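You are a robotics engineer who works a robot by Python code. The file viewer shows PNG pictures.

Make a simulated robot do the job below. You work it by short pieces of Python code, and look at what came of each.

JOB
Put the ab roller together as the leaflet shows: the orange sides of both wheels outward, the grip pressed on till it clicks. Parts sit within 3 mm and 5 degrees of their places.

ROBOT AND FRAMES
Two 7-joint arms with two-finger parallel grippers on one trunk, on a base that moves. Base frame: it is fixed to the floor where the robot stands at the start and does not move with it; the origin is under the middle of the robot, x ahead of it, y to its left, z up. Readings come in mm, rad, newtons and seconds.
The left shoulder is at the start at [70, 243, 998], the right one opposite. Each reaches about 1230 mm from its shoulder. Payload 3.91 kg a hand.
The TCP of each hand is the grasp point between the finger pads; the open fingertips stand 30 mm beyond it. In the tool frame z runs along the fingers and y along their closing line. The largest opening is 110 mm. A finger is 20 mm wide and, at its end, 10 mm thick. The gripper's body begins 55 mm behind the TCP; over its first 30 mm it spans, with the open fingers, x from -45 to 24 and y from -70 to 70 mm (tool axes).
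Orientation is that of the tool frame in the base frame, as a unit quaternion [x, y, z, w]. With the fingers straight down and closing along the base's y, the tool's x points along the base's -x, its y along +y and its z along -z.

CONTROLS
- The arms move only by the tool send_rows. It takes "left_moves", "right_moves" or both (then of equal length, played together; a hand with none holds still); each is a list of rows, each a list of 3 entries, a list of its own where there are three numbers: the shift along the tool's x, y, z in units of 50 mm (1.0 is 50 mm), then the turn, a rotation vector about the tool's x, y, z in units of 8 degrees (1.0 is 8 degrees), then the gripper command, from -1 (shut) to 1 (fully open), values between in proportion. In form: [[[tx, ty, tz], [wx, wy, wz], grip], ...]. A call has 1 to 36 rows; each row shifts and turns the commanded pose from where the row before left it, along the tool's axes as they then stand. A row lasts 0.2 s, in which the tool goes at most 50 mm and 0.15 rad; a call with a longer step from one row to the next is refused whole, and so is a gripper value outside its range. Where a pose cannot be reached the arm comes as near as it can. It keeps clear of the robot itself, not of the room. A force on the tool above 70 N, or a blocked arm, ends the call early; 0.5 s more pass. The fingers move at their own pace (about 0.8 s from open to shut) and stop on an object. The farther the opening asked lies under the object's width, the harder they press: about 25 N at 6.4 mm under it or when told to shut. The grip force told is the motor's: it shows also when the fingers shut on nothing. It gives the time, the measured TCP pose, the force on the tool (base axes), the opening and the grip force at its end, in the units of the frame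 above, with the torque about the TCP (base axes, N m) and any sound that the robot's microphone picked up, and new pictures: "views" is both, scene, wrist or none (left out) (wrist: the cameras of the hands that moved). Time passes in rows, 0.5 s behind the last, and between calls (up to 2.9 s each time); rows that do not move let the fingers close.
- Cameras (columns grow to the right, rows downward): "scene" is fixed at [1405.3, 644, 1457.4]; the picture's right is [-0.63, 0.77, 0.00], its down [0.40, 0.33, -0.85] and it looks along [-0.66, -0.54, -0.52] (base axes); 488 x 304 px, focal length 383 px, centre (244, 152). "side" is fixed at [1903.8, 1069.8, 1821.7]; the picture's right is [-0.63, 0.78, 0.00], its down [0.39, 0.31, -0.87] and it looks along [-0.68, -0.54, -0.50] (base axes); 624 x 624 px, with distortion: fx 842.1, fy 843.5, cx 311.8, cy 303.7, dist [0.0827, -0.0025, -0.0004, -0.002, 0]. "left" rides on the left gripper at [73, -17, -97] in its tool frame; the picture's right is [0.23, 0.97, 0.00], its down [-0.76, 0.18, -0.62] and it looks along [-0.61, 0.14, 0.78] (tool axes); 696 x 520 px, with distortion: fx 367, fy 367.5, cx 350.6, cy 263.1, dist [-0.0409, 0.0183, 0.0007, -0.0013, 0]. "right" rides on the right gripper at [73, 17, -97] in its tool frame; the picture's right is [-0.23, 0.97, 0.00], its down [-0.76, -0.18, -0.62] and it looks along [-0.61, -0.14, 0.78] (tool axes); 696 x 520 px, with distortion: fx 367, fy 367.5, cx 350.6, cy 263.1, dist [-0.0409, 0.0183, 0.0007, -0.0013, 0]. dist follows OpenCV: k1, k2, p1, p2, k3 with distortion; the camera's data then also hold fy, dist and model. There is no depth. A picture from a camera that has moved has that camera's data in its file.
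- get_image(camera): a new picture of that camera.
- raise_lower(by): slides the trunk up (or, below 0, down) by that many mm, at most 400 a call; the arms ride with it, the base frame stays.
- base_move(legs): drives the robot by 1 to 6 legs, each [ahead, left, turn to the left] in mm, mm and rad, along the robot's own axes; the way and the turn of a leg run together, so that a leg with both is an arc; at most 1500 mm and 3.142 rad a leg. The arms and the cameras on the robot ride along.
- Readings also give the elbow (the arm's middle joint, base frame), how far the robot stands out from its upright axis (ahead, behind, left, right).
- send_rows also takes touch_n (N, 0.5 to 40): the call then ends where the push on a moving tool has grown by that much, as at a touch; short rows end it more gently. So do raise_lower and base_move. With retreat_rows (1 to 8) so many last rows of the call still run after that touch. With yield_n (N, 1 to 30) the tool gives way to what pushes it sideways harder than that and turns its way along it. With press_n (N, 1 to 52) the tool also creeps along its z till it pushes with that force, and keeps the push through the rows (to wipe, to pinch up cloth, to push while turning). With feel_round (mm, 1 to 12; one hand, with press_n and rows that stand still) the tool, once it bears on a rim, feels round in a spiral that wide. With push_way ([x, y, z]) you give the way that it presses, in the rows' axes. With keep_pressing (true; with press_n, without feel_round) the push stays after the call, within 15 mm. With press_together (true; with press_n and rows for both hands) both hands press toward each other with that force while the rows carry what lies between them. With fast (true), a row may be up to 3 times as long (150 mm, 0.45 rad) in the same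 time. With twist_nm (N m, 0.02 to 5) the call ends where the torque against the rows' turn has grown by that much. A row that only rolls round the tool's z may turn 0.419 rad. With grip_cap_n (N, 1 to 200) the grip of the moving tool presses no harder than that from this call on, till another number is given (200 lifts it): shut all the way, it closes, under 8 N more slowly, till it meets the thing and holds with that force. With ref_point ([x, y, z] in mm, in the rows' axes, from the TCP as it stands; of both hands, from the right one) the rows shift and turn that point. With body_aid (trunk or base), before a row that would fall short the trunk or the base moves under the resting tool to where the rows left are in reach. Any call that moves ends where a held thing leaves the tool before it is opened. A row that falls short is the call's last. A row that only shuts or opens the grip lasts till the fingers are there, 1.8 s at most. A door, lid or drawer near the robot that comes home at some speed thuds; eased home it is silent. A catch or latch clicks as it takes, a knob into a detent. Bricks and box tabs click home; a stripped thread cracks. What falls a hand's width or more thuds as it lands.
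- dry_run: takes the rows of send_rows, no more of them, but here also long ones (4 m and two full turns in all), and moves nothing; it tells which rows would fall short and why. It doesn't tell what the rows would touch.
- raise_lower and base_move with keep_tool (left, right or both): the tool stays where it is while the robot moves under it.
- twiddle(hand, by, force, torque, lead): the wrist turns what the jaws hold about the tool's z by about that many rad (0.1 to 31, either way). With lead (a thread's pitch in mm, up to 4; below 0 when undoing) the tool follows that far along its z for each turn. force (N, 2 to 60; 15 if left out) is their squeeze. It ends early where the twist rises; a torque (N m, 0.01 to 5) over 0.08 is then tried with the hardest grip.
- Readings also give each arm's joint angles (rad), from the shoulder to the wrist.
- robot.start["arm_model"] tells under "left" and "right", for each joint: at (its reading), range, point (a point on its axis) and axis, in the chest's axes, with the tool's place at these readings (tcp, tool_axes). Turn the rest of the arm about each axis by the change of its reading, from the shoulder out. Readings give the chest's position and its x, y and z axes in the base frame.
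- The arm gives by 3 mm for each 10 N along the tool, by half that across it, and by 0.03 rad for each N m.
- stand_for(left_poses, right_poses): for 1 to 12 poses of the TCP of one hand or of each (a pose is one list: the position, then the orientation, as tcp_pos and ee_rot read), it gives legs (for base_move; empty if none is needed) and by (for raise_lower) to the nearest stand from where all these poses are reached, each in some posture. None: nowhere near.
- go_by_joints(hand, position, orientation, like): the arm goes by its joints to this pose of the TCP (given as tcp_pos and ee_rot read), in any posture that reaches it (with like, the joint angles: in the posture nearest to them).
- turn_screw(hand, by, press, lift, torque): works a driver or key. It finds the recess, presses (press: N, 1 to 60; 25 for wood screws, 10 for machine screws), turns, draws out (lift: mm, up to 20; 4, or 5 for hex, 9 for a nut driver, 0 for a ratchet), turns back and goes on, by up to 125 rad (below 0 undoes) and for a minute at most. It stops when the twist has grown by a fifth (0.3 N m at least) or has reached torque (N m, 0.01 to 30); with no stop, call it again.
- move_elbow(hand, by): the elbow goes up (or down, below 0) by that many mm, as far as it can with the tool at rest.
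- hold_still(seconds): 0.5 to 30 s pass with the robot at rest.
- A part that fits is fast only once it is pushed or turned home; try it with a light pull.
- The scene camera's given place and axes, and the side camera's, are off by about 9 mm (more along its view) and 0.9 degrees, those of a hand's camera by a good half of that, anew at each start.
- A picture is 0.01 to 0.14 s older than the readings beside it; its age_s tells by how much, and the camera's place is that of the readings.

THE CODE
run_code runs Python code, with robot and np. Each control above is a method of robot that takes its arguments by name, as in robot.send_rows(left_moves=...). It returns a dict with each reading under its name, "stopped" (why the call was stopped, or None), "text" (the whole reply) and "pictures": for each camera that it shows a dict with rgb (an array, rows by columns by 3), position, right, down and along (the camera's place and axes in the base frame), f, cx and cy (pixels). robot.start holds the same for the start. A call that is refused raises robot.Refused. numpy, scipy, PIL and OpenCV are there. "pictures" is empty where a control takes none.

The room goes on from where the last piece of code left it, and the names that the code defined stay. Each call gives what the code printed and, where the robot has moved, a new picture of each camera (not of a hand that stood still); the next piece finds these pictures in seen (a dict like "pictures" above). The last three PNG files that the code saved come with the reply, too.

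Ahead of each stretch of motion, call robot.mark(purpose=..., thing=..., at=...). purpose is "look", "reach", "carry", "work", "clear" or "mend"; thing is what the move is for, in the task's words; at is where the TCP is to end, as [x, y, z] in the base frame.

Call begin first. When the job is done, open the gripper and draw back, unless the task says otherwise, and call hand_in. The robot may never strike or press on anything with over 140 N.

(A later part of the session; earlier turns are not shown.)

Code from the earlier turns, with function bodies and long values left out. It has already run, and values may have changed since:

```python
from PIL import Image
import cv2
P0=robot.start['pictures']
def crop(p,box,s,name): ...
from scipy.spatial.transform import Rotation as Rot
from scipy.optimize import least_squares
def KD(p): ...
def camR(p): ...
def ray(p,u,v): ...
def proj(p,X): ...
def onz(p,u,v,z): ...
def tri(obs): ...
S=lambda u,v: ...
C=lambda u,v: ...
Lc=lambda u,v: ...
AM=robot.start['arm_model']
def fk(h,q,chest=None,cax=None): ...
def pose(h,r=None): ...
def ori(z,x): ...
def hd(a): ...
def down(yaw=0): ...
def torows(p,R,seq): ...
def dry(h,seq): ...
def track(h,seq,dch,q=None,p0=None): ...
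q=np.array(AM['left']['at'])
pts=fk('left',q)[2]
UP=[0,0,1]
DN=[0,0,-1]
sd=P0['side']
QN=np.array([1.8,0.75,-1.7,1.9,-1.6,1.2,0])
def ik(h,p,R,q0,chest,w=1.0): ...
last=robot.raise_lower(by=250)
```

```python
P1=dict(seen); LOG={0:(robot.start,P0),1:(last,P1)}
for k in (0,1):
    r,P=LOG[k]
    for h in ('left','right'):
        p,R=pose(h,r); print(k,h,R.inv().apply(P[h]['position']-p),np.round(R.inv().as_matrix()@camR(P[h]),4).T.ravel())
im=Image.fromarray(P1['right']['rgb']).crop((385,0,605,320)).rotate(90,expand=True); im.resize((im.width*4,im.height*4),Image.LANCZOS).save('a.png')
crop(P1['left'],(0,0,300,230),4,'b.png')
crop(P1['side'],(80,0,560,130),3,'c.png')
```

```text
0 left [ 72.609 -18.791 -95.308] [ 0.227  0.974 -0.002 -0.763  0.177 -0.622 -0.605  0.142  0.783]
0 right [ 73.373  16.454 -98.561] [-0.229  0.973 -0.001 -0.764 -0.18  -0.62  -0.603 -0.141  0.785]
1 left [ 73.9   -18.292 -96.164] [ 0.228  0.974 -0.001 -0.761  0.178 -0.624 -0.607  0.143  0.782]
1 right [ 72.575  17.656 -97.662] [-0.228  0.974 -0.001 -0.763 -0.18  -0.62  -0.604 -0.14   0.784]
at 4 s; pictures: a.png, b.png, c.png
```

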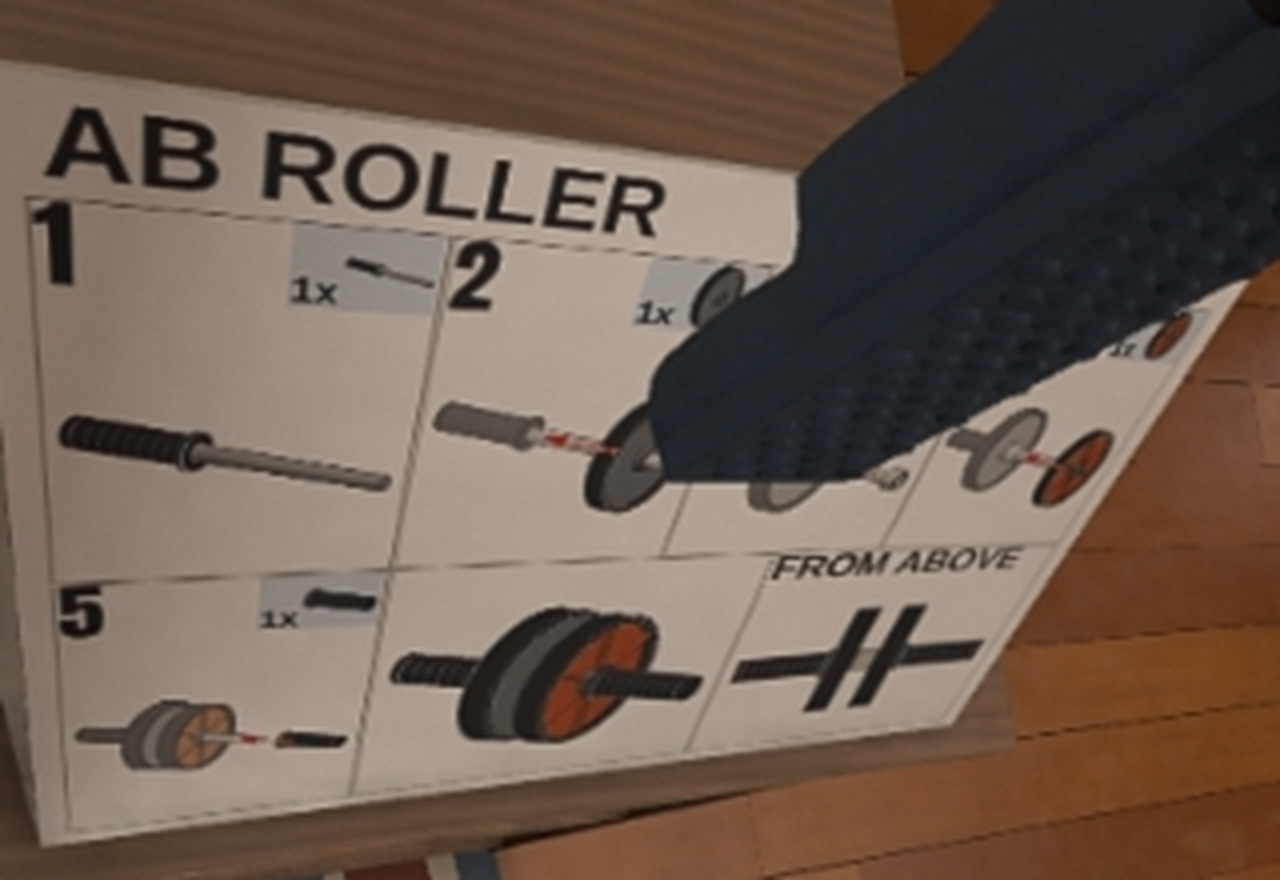

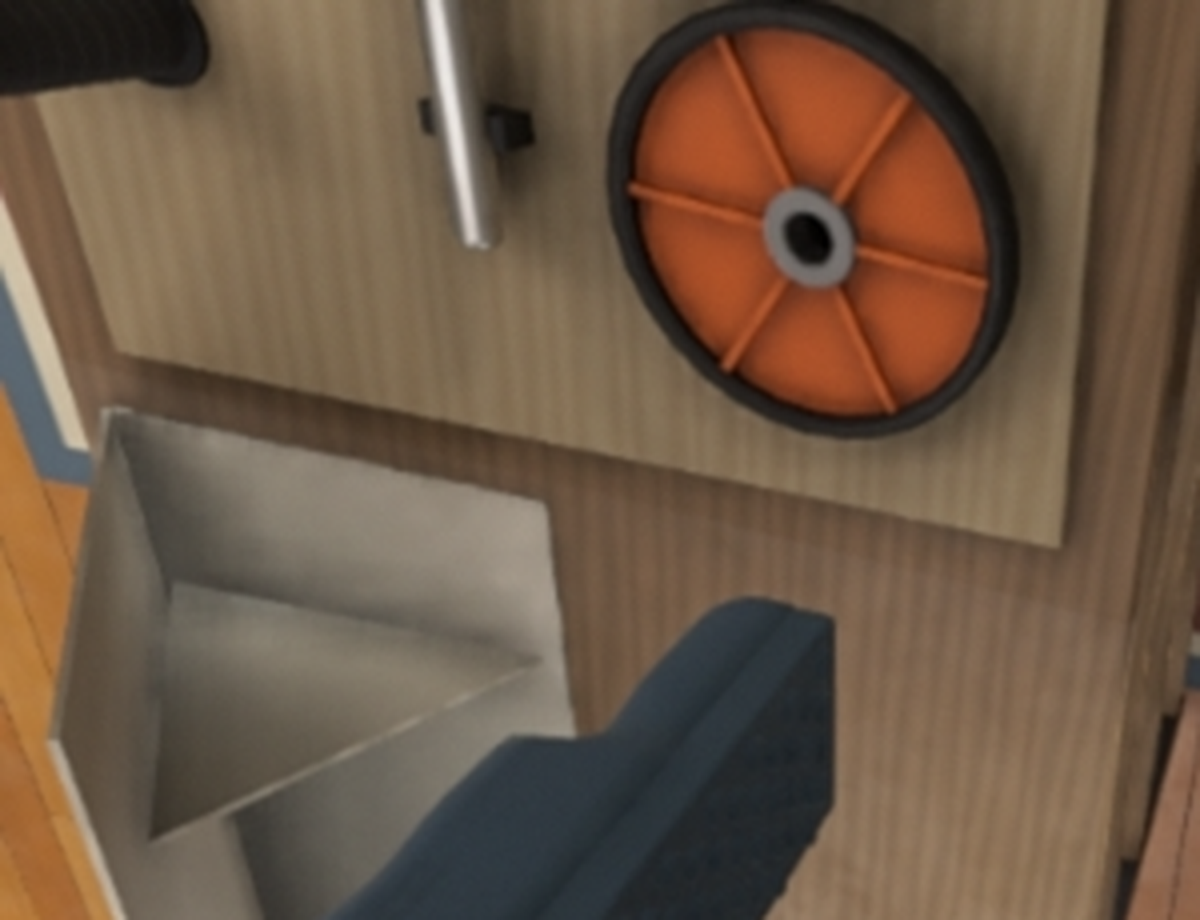

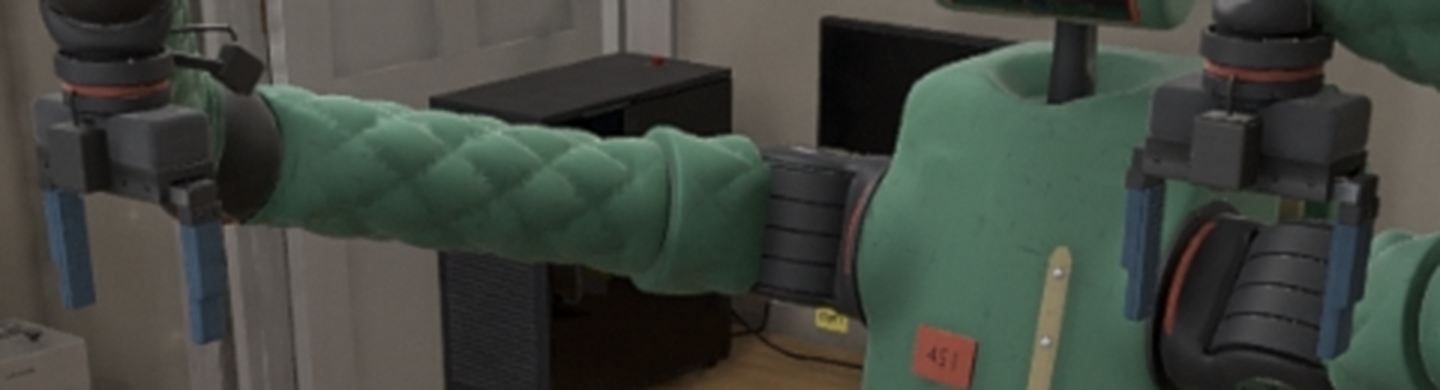

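```python
CAL={k:np.zeros(6) for k in ('left','right','side','scene')}
def cal(p,k,c=None):
    c=CAL[k] if c is None else c
    R=camR(p); U,_,Vt=np.linalg.svd(R);R=U@Vt
    q=dict(p); q['position']=np.array(p['position'])+R@c[:3]; R2=R@Rot.from_rotvec(c[3:]).as_matrix()
    q['right'],q['down'],q['along']=R2.T; return q
OBS=[] # name, shot, cam, u, v, sigma
KNOWN={}
def ob(name,shot,cam,u,v,box=(0,0),s=1,sig=0.5): OBS.append((name,shot,cam,box[0]+u/s-0.5,box[1]+v/s-0.5,sig))
for nm,l in [('w2',(513,418)),('bc1',(925,808)),('st',(212,747))]: ob(nm,0,'left',*l,s=4)
for nm,l in [('w2',(808,237)),('bc1',(1061,547)),('st',(546,502)),('bc4',(116,351)),('sttop',(52,741))]: ob(nm,1,'left',*l,s=4)
for nm,s,c in [('w2',(611,411),(631,408)),('bc1',(643,641),(677,664)),('st',(221,509),(242,500)),('w1',(811,261),(813,260)),('griptop',(247,130),(280,128)),('sp',(346,199),(373,191)),('bc2',(1064,290),(1043,290)),('bc3',(486,87),(501,96)),('sttop',(138,30),(157,16))]:
    ob(nm,0,'side',*s,box=(190,255),s=4);ob(nm,0,'scene',*c,box=(160,100),s=5)
ob('bc4',0,'scene',62,347,box=(160,100),s=5)
def ftip(shot,h,sgn):
    p,R=pose(h,LOG[shot][0]);w=LOG[shot][0][h+'_gripper_width'];nm=f'f{shot}{h}{sgn}';KNOWN[nm]=p+R.apply([0,sgn*(w/2+5),30]);return nm
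ob(ftip(0,'right',1),0,'side',407,777,(80,80),5,0.8);ob(ftip(0,'right',-1),0,'side',204,703,(80,80),5,0.8)
ob(ftip(0,'left',1),0,'side',433,820,(420,90),5,0.8);ob(ftip(0,'left',-1),0,'side',138,735,(420,90),5,0.8)
ob(ftip(1,'right',1),1,'side',207,340,(80,0),3,0.8);ob(ftip(1,'right',-1),1,'side',80,304,(80,0),3,0.8)
ob(ftip(1,'left',1),1,'side',1331,354,(80,0),3,0.8);ob(ftip(1,'left',-1),1,'side',1137,316,(80,0),3,0.8)
PTS={}
def ba(skip=(),verbose=True):
    obs=[o for o in OBS if o[0] not in skip]
    names=sorted({o[0] for o in obs if o[0] not in KNOWN});cams=list(CAL)
    shots=sorted({(o[1],o[2]) for o in obs if o[2] in('left','right')})
    X0=[PTS.get(n) if n in PTS else onz(cal(LOG[o[1]][1][o[2]],o[2]),o[3],o[4],840) for n in names for o in [next(o for o in obs if o[0]==n)]]
    x0=np.r_[np.concatenate([CAL[k] for k in cams]),np.zeros(6*len(shots)),np.ravel(X0)]
    grp={}
    for o in obs: grp.setdefault((o[1],o[2]),[]).append(o)
    def f(x,rep=False):
        c={k:x[6*i:6*i+6] for i,k in enumerate(cams)};e={k:x[24+6*i:30+6*i] for i,k in enumerate(shots)}
        X=dict(zip(names,x[24+6*len(shots):].reshape(-1,3)));X.update(KNOWN);r=[]
        for (s,k),os in grp.items():
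            p=cal(LOG[s][1][k],k,c[k]+e.get((s,k),0));d=proj(p,[X[o[0]] for o in os])-np.array([o[3:5] for o in os])
            r.append((d/np.array([[o[5]] for o in os])).ravel())
            if rep: print(s,k,'rms',np.sqrt((d**2).mean()).round(2),[(o[0],dd.round(1)) for o,dd in zip(os,d) if np.linalg.norm(dd)>1.2],np.round(e.get((s,k),0),4))
        for k in cams: r.append(c[k]/(np.r_[3,3,4,.006,.006,.006] if k in('left','right') else np.r_[6,6,10,.011,.011,.011]))
        for k in shots: r.append(e[k]/np.r_[.5,.5,.5,.0012,.0012,.0012])
        return np.concatenate(r)
    s=least_squares(f,x0,x_scale='jac',loss='soft_l1',f_scale=2);x=s.x
    cov=np.linalg.pinv(s.jac.T@s.jac);sd=np.sqrt(np.diag(cov))
    for i,k in enumerate(cams): CAL[k]=x[6*i:6*i+6]; print(k,CAL[k][:3],CAL[k][3:]*1000,'sd',sd[6*i:6*i+3],sd[6*i+3:6*i+6]*1000)
    for i,n in enumerate(names):
        j=24+6*len(shots)+3*i;PTS[n]=x[j:j+3]
        if verbose and not n.startswith('_'): print(n,PTS[n].round(1),sd[j:j+3].round(1))
    f(x,True)
ba(skip=('w1','griptop','sp','bc2','bc3'))
sd=cal(P0['side'],'side');zt=PTS['w2'][2]
SS=lambda u,v,z:onz(sd,190+u/4-.5,255+v/4-.5,z)
c=SS(811,261,zt);print(c)
for uv in [(818,205),(922,245),(908,303),(810,325),(712,293),(708,228)]:
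    d=SS(*uv,zt-3)-c;print(np.degrees(np.arctan2(d[1],d[0])),np.hypot(*d[:2]))
```

```text
left [-0.335  0.118  2.437] [-7.757 -3.142 -1.248] sd [2.072 2.823 2.434] [4.437 3.804 4.631]
right [ 0. -0. -0.] [ 0. -0.  0.] sd [3. 3. 4.] [6. 6. 6.]
side [4.097 2.786 1.448] [8.778 9.96  4.945] sd [5.401 5.295 2.672] [3.326 3.204 1.781]
scene [0.785 1.213 4.63 ] [-0.84   1.995 -4.66 ] sd [4.689 4.818 4.437] [5.066 4.957 4.531]
bc1 [811.6 315.9 828.8] [2.9 2.2 2.8]
bc4 [ 816.4 -105.2  827.8] [3.6 4.2 4. ]
st [847.   71.4 821.8] [3.1 3.1 3.1]
sttop [ 847.    31.2 1086.4] [2.9 2.9 2.2]
w2 [693.9 209.1 859.6] [3.1 2.4 2.7]
0 left rms 0.11 [] [ 0.124 -0.129 -0.004  0.     0.     0.   ]
1 left rms 0.16 [] [-0.133  0.132  0.041 -0.001 -0.001 -0.   ]
0 side rms 0.27 [] 0
0 scene rms 0.21 [] 0
1 side rms 0.46 [] 0
[499.817 206.662 859.584]
-150.13254198697487 70.16890229068105
147.6463316639683 69.21442333311686
89.12049910738742 64.69348213321315
32.928682433009094 64.27336646311987
-24.27076406819841 64.77859664897622
-89.40240996710908 69.89181386416077
at 4 s; pictures: none, as the robot has not moved
```

```python
from scipy.interpolate import PchipInterpolator
from scipy.spatial.transform import Slerp
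GR={'left':1.0,'right':1.0}
def gw(w): return float(np.clip(w/55-1,-1,1))
def mkpath(h,wps,v,w,start=None):
    p,R=start or pose(h); ps=[p];Rs=[R];gs=[GR[h]];t=[0]
    for wp in wps:
        p1=np.array(wp[0],float);R1=wp[1] if wp[1] is not None else Rs[-1];g=wp[2] if len(wp)>2 and wp[2] is not None else gs[-1]
        d=max(np.linalg.norm(p1-ps[-1])/v,(R1*Rs[-1].inv()).magnitude()/w,0.3)
        if len(wp)>3: d=max(d,wp[3])
        t.append(t[-1]+d);ps.append(p1);Rs.append(R1);gs.append(g)
    t=np.array(t);P=PchipInterpolator(t,np.array(ps));SL=Slerp(t,Rot.concatenate(Rs))
    def samp(n):
        k=min(3,n//3);vel=np.ones(n)
        for i in range(k): vel[i]=vel[-1-i]=(i+1)/(k+1)
        s=np.minimum(np.cumsum(vel)/vel.sum()*t[-1],t[-1])
        return torows(p,R,[(P(x),SL(x),np.interp(x,t,gs)) for x in s])
    return t[-1],samp
def plan(left=None,right=None,v=35,w=0.125,start={}):
    ps={h:mkpath(h,x,v,w,start.get(h)) for h,x in (('left',left),('right',right)) if x}
    T=max(p[0] for p in ps.values());n=int(np.ceil(T));n+=min(3,(n+1)//2)
    while True:
        rows={h+'_moves':p[1](n) for h,p in ps.items()}
        if all(np.linalg.norm(r[0])<0.98 and np.linalg.norm(r[1])*np.radians(8)<0.147 for x in rows.values() for r in x): return rows
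        n+=1
def show(r=None):
    r=r or last
    print('t',r['time'],'stopped',r['stopped'],'chest',r.get('chest position'))
    for h in ('left','right'):
        if h+'_tcp_pos' in r: print(h,*[np.array(r[h+k]) for k in ('_tcp_pos','_ee_rot','_ft_force','_torque','_gripper_width','_grasp_force','_joint angles','_elbow')])
    for k in r:
        if k not in robot.start: print('  ',k,r[k])
def send(rows,**kw):
    global last
    last=robot.send_rows(**rows,**kw)
    for k,x in rows.items(): GR[k[:-6]]=x[-1][2]
    show();return last
def go(left=None,right=None,v=35,w=0.125,hold=0,check=True,start={},**kw):
    rows=plan(left,right,v,w,start)
    for x in rows.values(): x+= [[[0,0,0],[0,0,0],x[-1][2]]]*hold
    print('rows',len(next(iter(rows.values()))))
    if check:
        d=robot.dry_run(**rows)
        if any('short' in k for k in d): print('NOT SENT',d['text']);return None
    return send(rows,**kw)
def keep():
    k=max(LOG)+1;P={}
    for c in ('left','right','side','scene'):
        r=robot.get_image(camera=c);P[c]=r['pictures'][c]
    LOG[k]=(last,P);print('shot',k);return P
robot.mark(purpose='reach',thing='first wheel',at=[545,280,1080])
go(left=[([545,280,1080],down(150),gw(60))],right=[([540,-110,1170],down(20),gw(80))])
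```

```text
rows 24
t 9.6 stopped None chest [-7.7, 1.7, 1248.0]
left [ 545.5  279.  1081.2] [ 0.965 -0.261  0.    -0.003] [ 0.4 -1.   0. ] [ 0.   -0.02  0.01] 61.1 0.0 [ 1.976  1.121 -1.988  2.32  -1.475  1.426  0.63 ] [ 320.7  713.6 1341.2]
right [ 538.3 -108.7 1169.9] [-0.174  0.985  0.001 -0.003] [0.4 0.1 0. ] [-0.04  0.02  0.  ] 81.8 0.0 [ 1.787  0.799 -1.564  2.272 -1.342  1.593 -2.014] [ 463.8 -605.1 1332.6]
   left joints allow a turn about the tool's z of [3.491, -2.269]
   right joints allow a turn about the tool's z of [5.061, -1.047]
at 10 s; pictures: scene, right, left, side
```

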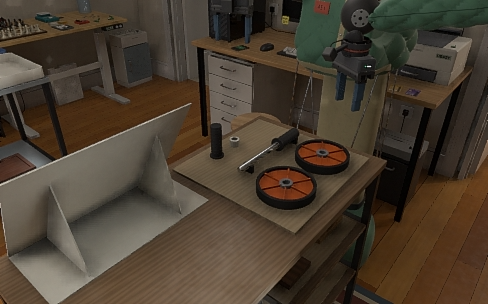

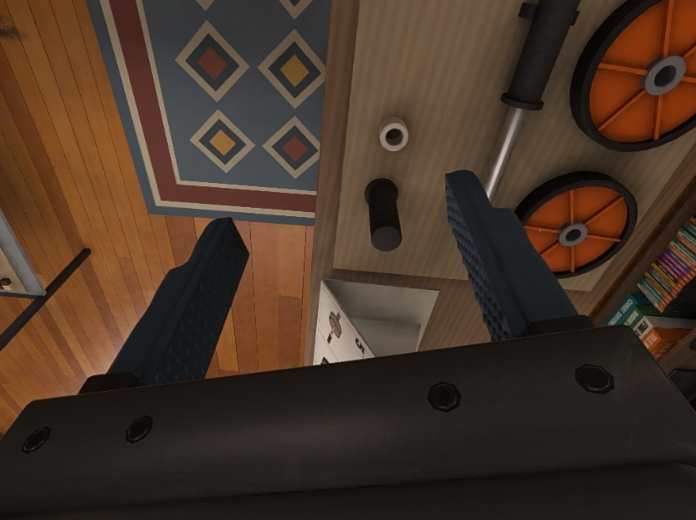

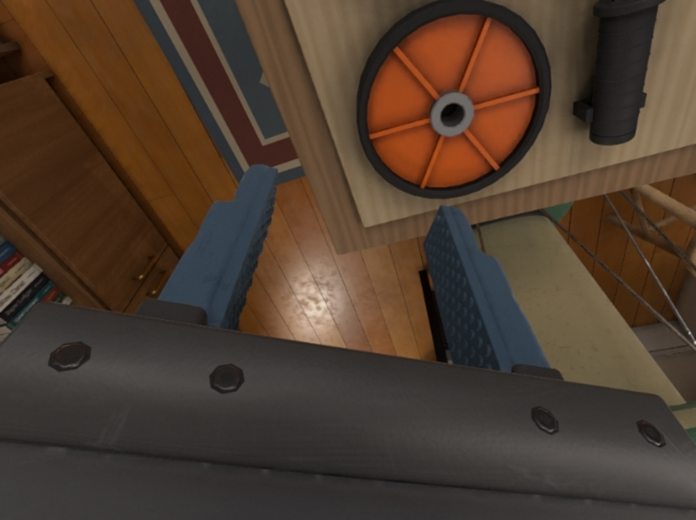

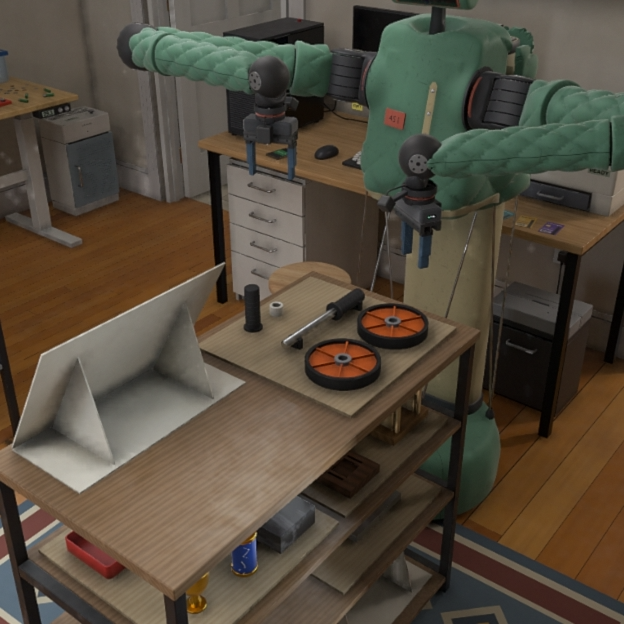

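```python
P2=keep()
def crop(p,box,s,name,gam=1.0):
    a=p['rgb'] if isinstance(p,dict) else p
    a=(255*(a/255.)**gam).astype(np.uint8)
    im=Image.fromarray(a).crop(box); im=im.resize((int(im.width*s),int(im.height*s)),Image.BICUBIC); im.save(name)
crop(P2['left'],(330,0,690,270),4,'a.png',0.75)
crop(P2['right'],(310,0,696,300),4,'b.png',0.65)
crop(P2['side'],(230,100,470,280),5,'c.png',0.7)
for h in ('left','right'):
    p,R=pose(h); print(h,R.inv().apply(P2[h]['position']-p),np.round(R.inv().as_matrix()@camR(P2[h]),4).T.ravel(), P2[h]['position'],seen[h]['position'])
```

```text
shot 2
left [ 74.058 -15.852 -96.826] [ 0.229  0.973 -0.002 -0.761  0.178 -0.624 -0.607  0.144  0.782] [ 617.3  254.8 1178. ] [ 617.3  254.8 1178. ]
right [ 72.615  16.04  -98.25 ] [-0.227  0.974 -0.003 -0.76  -0.179 -0.625 -0.609 -0.14   0.781] [ 465.2 -118.6 1268.6] [ 465.2 -118.6 1268.6]
at 10 s; pictures: a.png, b.png, c.png
```

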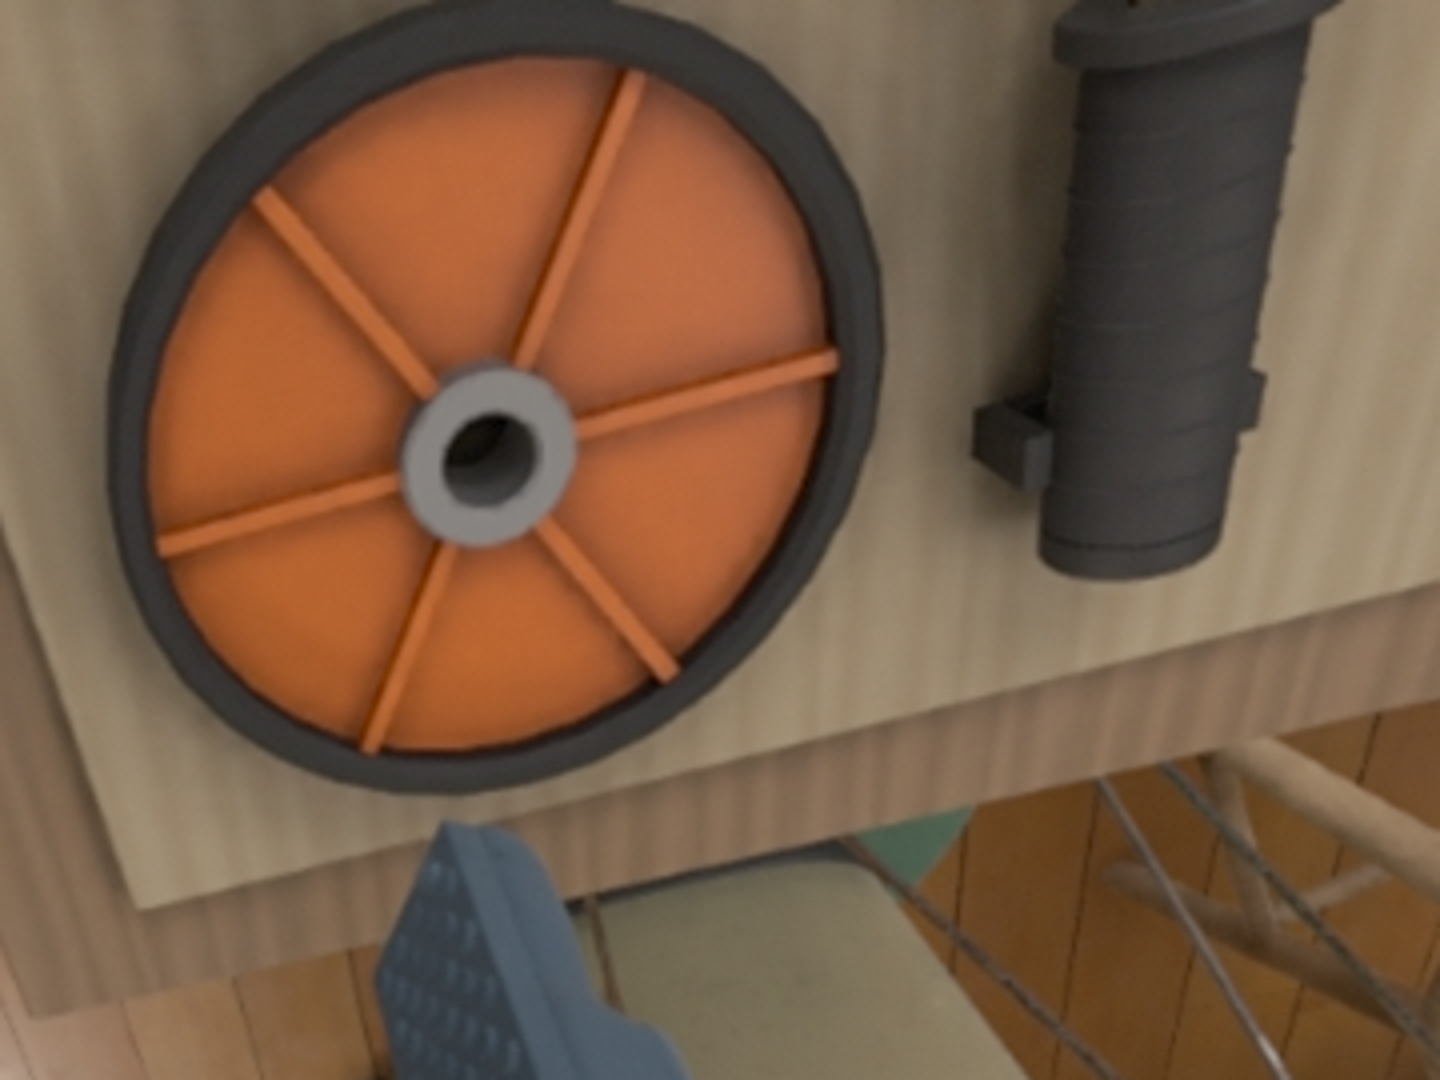

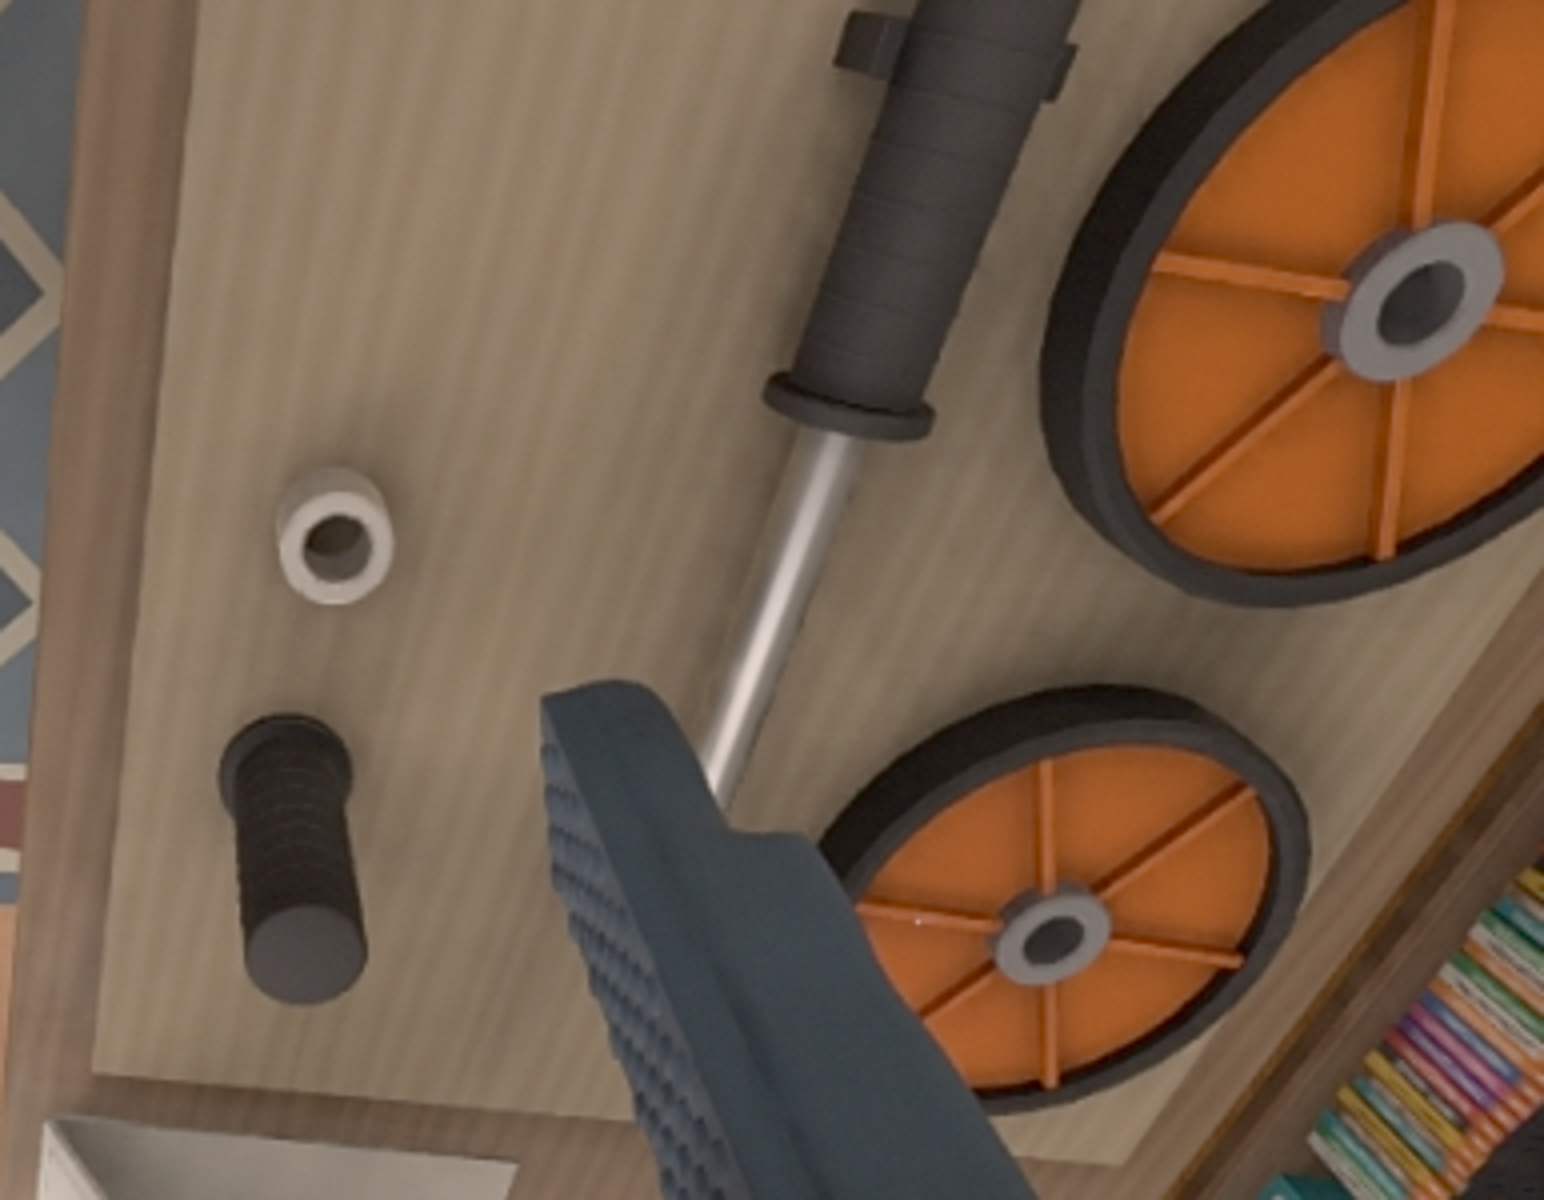

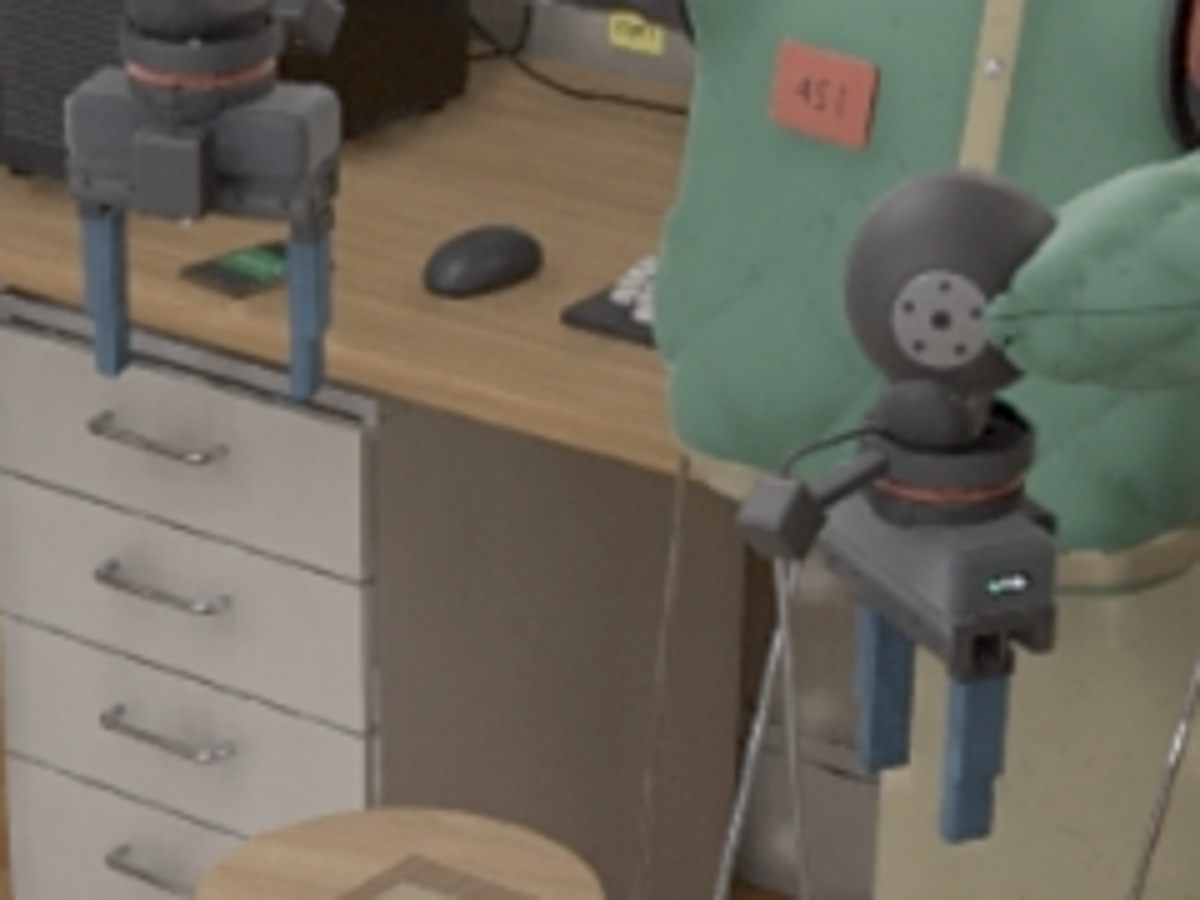

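```python
for nm,uv in {'w1':(490,457),'_a30':(260,194),'_a-30':(635,72),'_a-90':(838,358),'_a-150':(671,677),'_a150':(368,751),'_a90':(160,547),'bc2':(141,909)}.items(): ob(nm,2,'left',*uv,(330,0),4)
for nm,uv in {'w1':(1421,302),'_a-90':(1152,262),'_a-30':(1157,519),'_a30':(1386,558),'w2':(1053,939),'_b-150':(1047,760),'_b150':(1253,788),'_b90':(1242,961),'_b30':(1050,1087),'bc4':(93,1072),'bc1':(1118,1164),'st':(517,1164),'sp':(336,547),'griptop':(305,954)}.items(): ob(nm,2,'right',*uv,(310,0),4)
for a,u0,u1 in zip((-150,150,90,30,-30,-90),[(343,127),(641,213),(783,481),(661,650),(419,597),(240,347)],[(721,38),(907,97),(988,284),(890,411),(728,370),(630,188)]):
    ob(f'_b{a}',0,'left',*u0,s=4);ob(f'_b{a}',1,'left',*u1,s=4)
ob(ftip(2,'right',1),2,'side',306,393,(230,100),5,0.8);ob(ftip(2,'right',-1),2,'side',112,368,(230,100),5,0.8)
ob(ftip(2,'left',-1),2,'side',967,835,(230,100),5,0.8);ob(ftip(2,'left',1),2,'side',884,765,(230,100),5,0.8)
SK=('_a-150','_a150','_a90','bc3')
ba(skip=SK)
for n in PTS:
    if n[0]=='_':
        d=PTS[n]-PTS['w1' if n[1]=='a' else 'w2'];print(n,np.degrees(np.arctan2(d[1],d[0])).round(1),np.hypot(*d[:2]).round(1),d[2].round(1))
def circ(c,r,ax=(0,0,1),n=72):
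    ax=np.array(ax,float);ax/=np.linalg.norm(ax);a=np.cross(ax,[0.1,1,0.2]);a/=np.linalg.norm(a);b=np.cross(ax,a);t=np.linspace(0,2*np.pi,n,endpoint=False)
    return np.array(c)+r*(np.outer(np.cos(t),a)+np.outer(np.sin(t),b))
def over(p,box,s,name,sets,gam=0.65):
    a=(255*(p['rgb']/255.)**gam).astype(np.uint8);im=Image.fromarray(a).crop(box);a=np.array(im.resize((int(im.width*s),int(im.height*s)),Image.BICUBIC))
    cols=[(0,255,0),(0,255,255),(255,255,0),(255,0,255),(255,255,255),(255,0,0)]
    for i,X in enumerate(sets):
        for u,v in (proj(p,X)+0.5-np.array(box[:2]))*s:
            if abs(u)<1e4 and abs(v)<1e4: cv2.circle(a,(int(u),int(v)),1,cols[i%6],-1)
    Image.fromarray(a).save(name)
Z=np.array([0,0,1.]);w1=PTS['w1'];w2=PTS['w2']
sets=[np.r_[circ(w1-dz*Z,r),circ(w2-dz*Z,r)] for dz,r in [(0,80),(0,70),(0,18),(0,10),(30,80),(8,70)]]
over(cal(P2['left'],'left'),(340,0,570,220),5,'a.png',sets)
over(cal(P2['right'],'right'),(500,0,696,290),5,'b.png',sets)
```

```text
left [-2.448  0.23   3.932] [-8.976 -1.174 -2.584] sd [1.609 1.593 1.409] [3.54  3.155 3.194]
right [ 1.863 -3.114  3.417] [ 0.671 -4.28  -3.691] sd [1.992 2.248 1.689] [3.983 3.606 3.484]
side [3.592 6.189 2.802] [11.081 10.177  4.796] sd [4.073 4.058 2.29 ] [2.427 2.308 1.427]
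scene [0.039 1.399 6.1  ] [-0.311  2.344 -6.801] sd [3.745 4.008 3.136] [3.894 3.551 3.219]
bc1 [812.8 315.8 830.2] [0.9 1.  1.4]
bc2 [394.6 311.3 831.3] [1.7 0.9 2.1]
bc4 [ 817.5 -102.4  829.5] [1.7 1.6 1.8]
griptop [682.8 -52.2 935.5] [1.4 1.3 1.4]
sp [599.4 -52.4 855.7] [1.4 1.2 1.6]
st [848.1  73.2 824. ] [1.2 1.3 1.4]
sttop [ 848.2   32.3 1087.1] [1.2 1.4 1.2]
w1 [500.9 207.2 861.9] [1.  0.9 1.5]
w2 [695.4 209.5 861.2] [0.8 0.9 1.3]
0 left rms 0.16 [] [ 0.202 -0.074 -0.07   0.     0.001 -0.   ]
1 left rms 0.21 [] [-0.147  0.073  0.052 -0.    -0.     0.   ]
0 side rms 0.24 [] 0
0 scene rms 0.23 [] 0
1 side rms 0.46 [] 0
2 left rms 0.29 [] [-0.115  0.007  0.073  0.    -0.    -0.   ]
2 right rms 0.33 [] [ 0.05  -0.077  0.049  0.    -0.    -0.   ]
2 side rms 0.37 [] 0
_a-30 -30.2 70.0 -3.3
_a-90 -90.1 70.9 -2.2
_a30 29.5 70.3 -1.9
_b-150 -152.1 69.5 -2.6
_b-30 -30.0 68.8 -0.3
_b-90 -91.3 70.5 -3.1
_b150 147.4 69.8 -2.2
_b30 27.9 70.7 -3.1
_b90 88.6 71.2 -2.0
at 10 s; pictures: a.png, b.png
```

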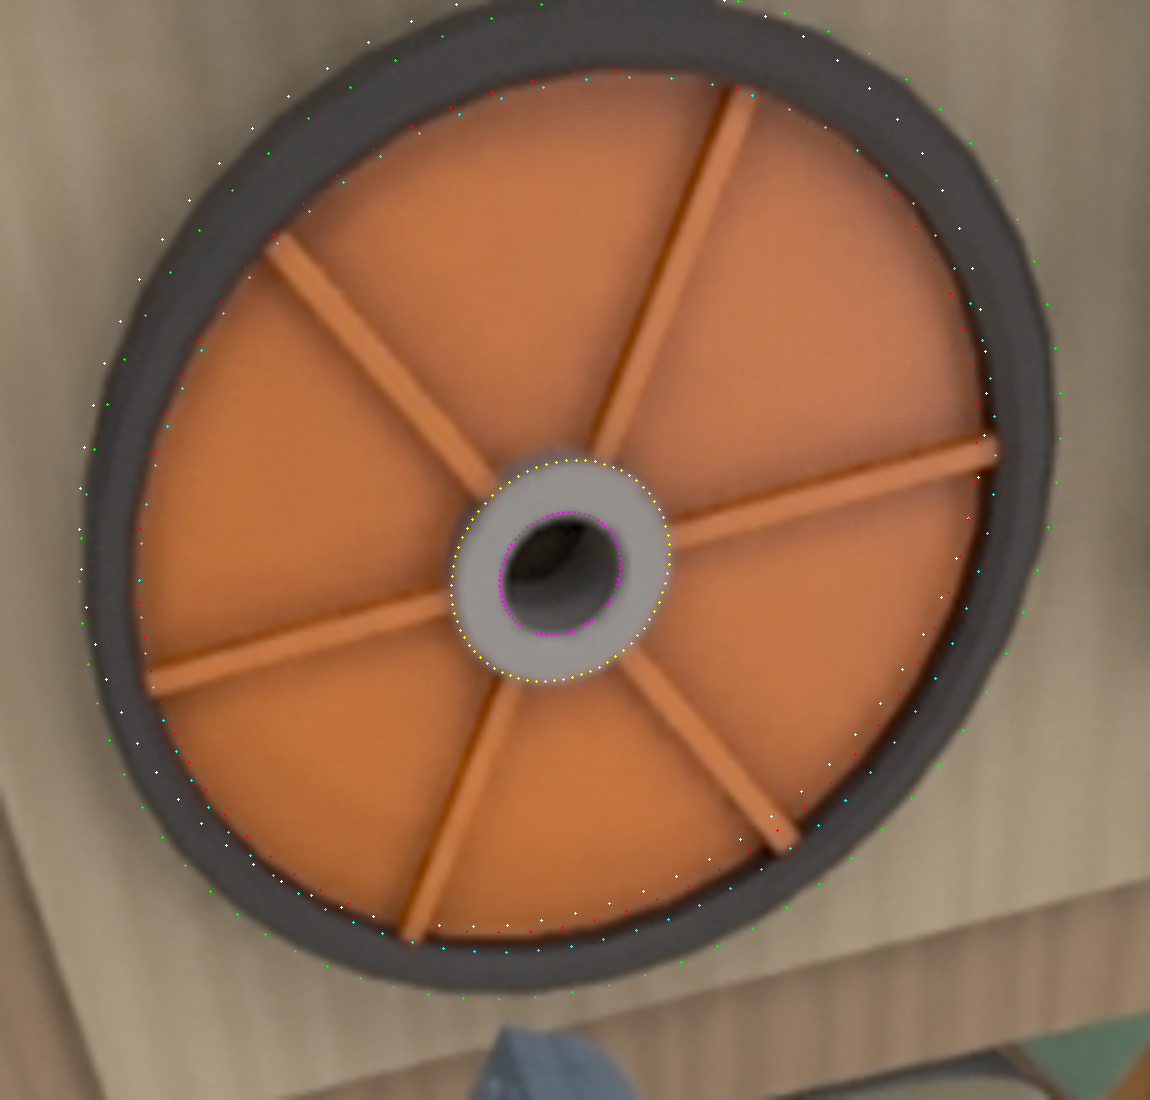

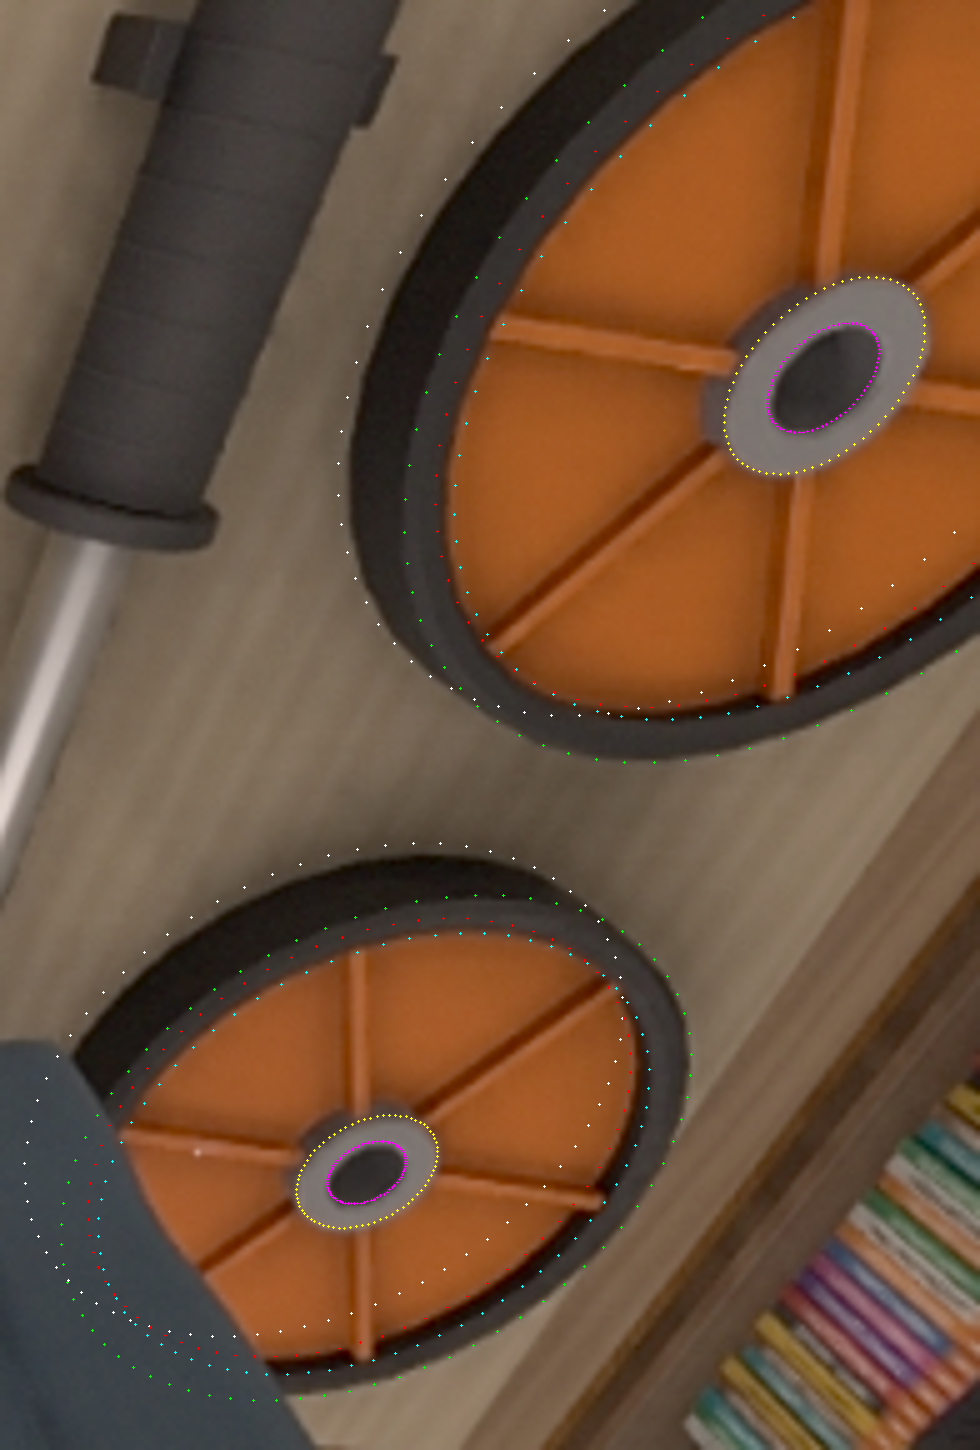

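```python
robot.mark(purpose='reach',thing='first wheel',at=[501,207,885])
RH0=ori(hd(90),hd(180))
go(left=[([500.9,207.2,930],down(150),gw(58))],right=[([520,-110,1080],RH0,gw(66))])
P3=keep()
crop(P3['left'],(130,0,610,380),3,'a.png',0.75)
```

```text
rows 16
t 13.8 stopped None chest [-8.3, -0.2, 1249.0]
left [500.5 207.3 929.6] [ 0.966 -0.259  0.002  0.003] [ 0.2  0.4 -0.6] [0.   0.02 0.  ] 58.1 0.1 [ 1.747  0.96  -2.101  2.375 -1.777  1.225  0.899] [ 402.8  666.8 1286.7]
right [ 522.  -109.3 1080. ] [0.    0.707 0.708 0.001] [ 1.  -0.1 -0.3] [ 0.   -0.03  0.  ] 65.9 0.1 [ 0.682  1.121 -0.963  2.302 -0.52   0.52  -3.004] [ 254.8 -716.2 1054.9]
   left joints allow a turn about the tool's z of [4.014, -2.094]
   right joints allow a turn about the tool's z of [6.283, -0.524]
shot 3
at 14 s; pictures: scene, right, left, side, a.png
```

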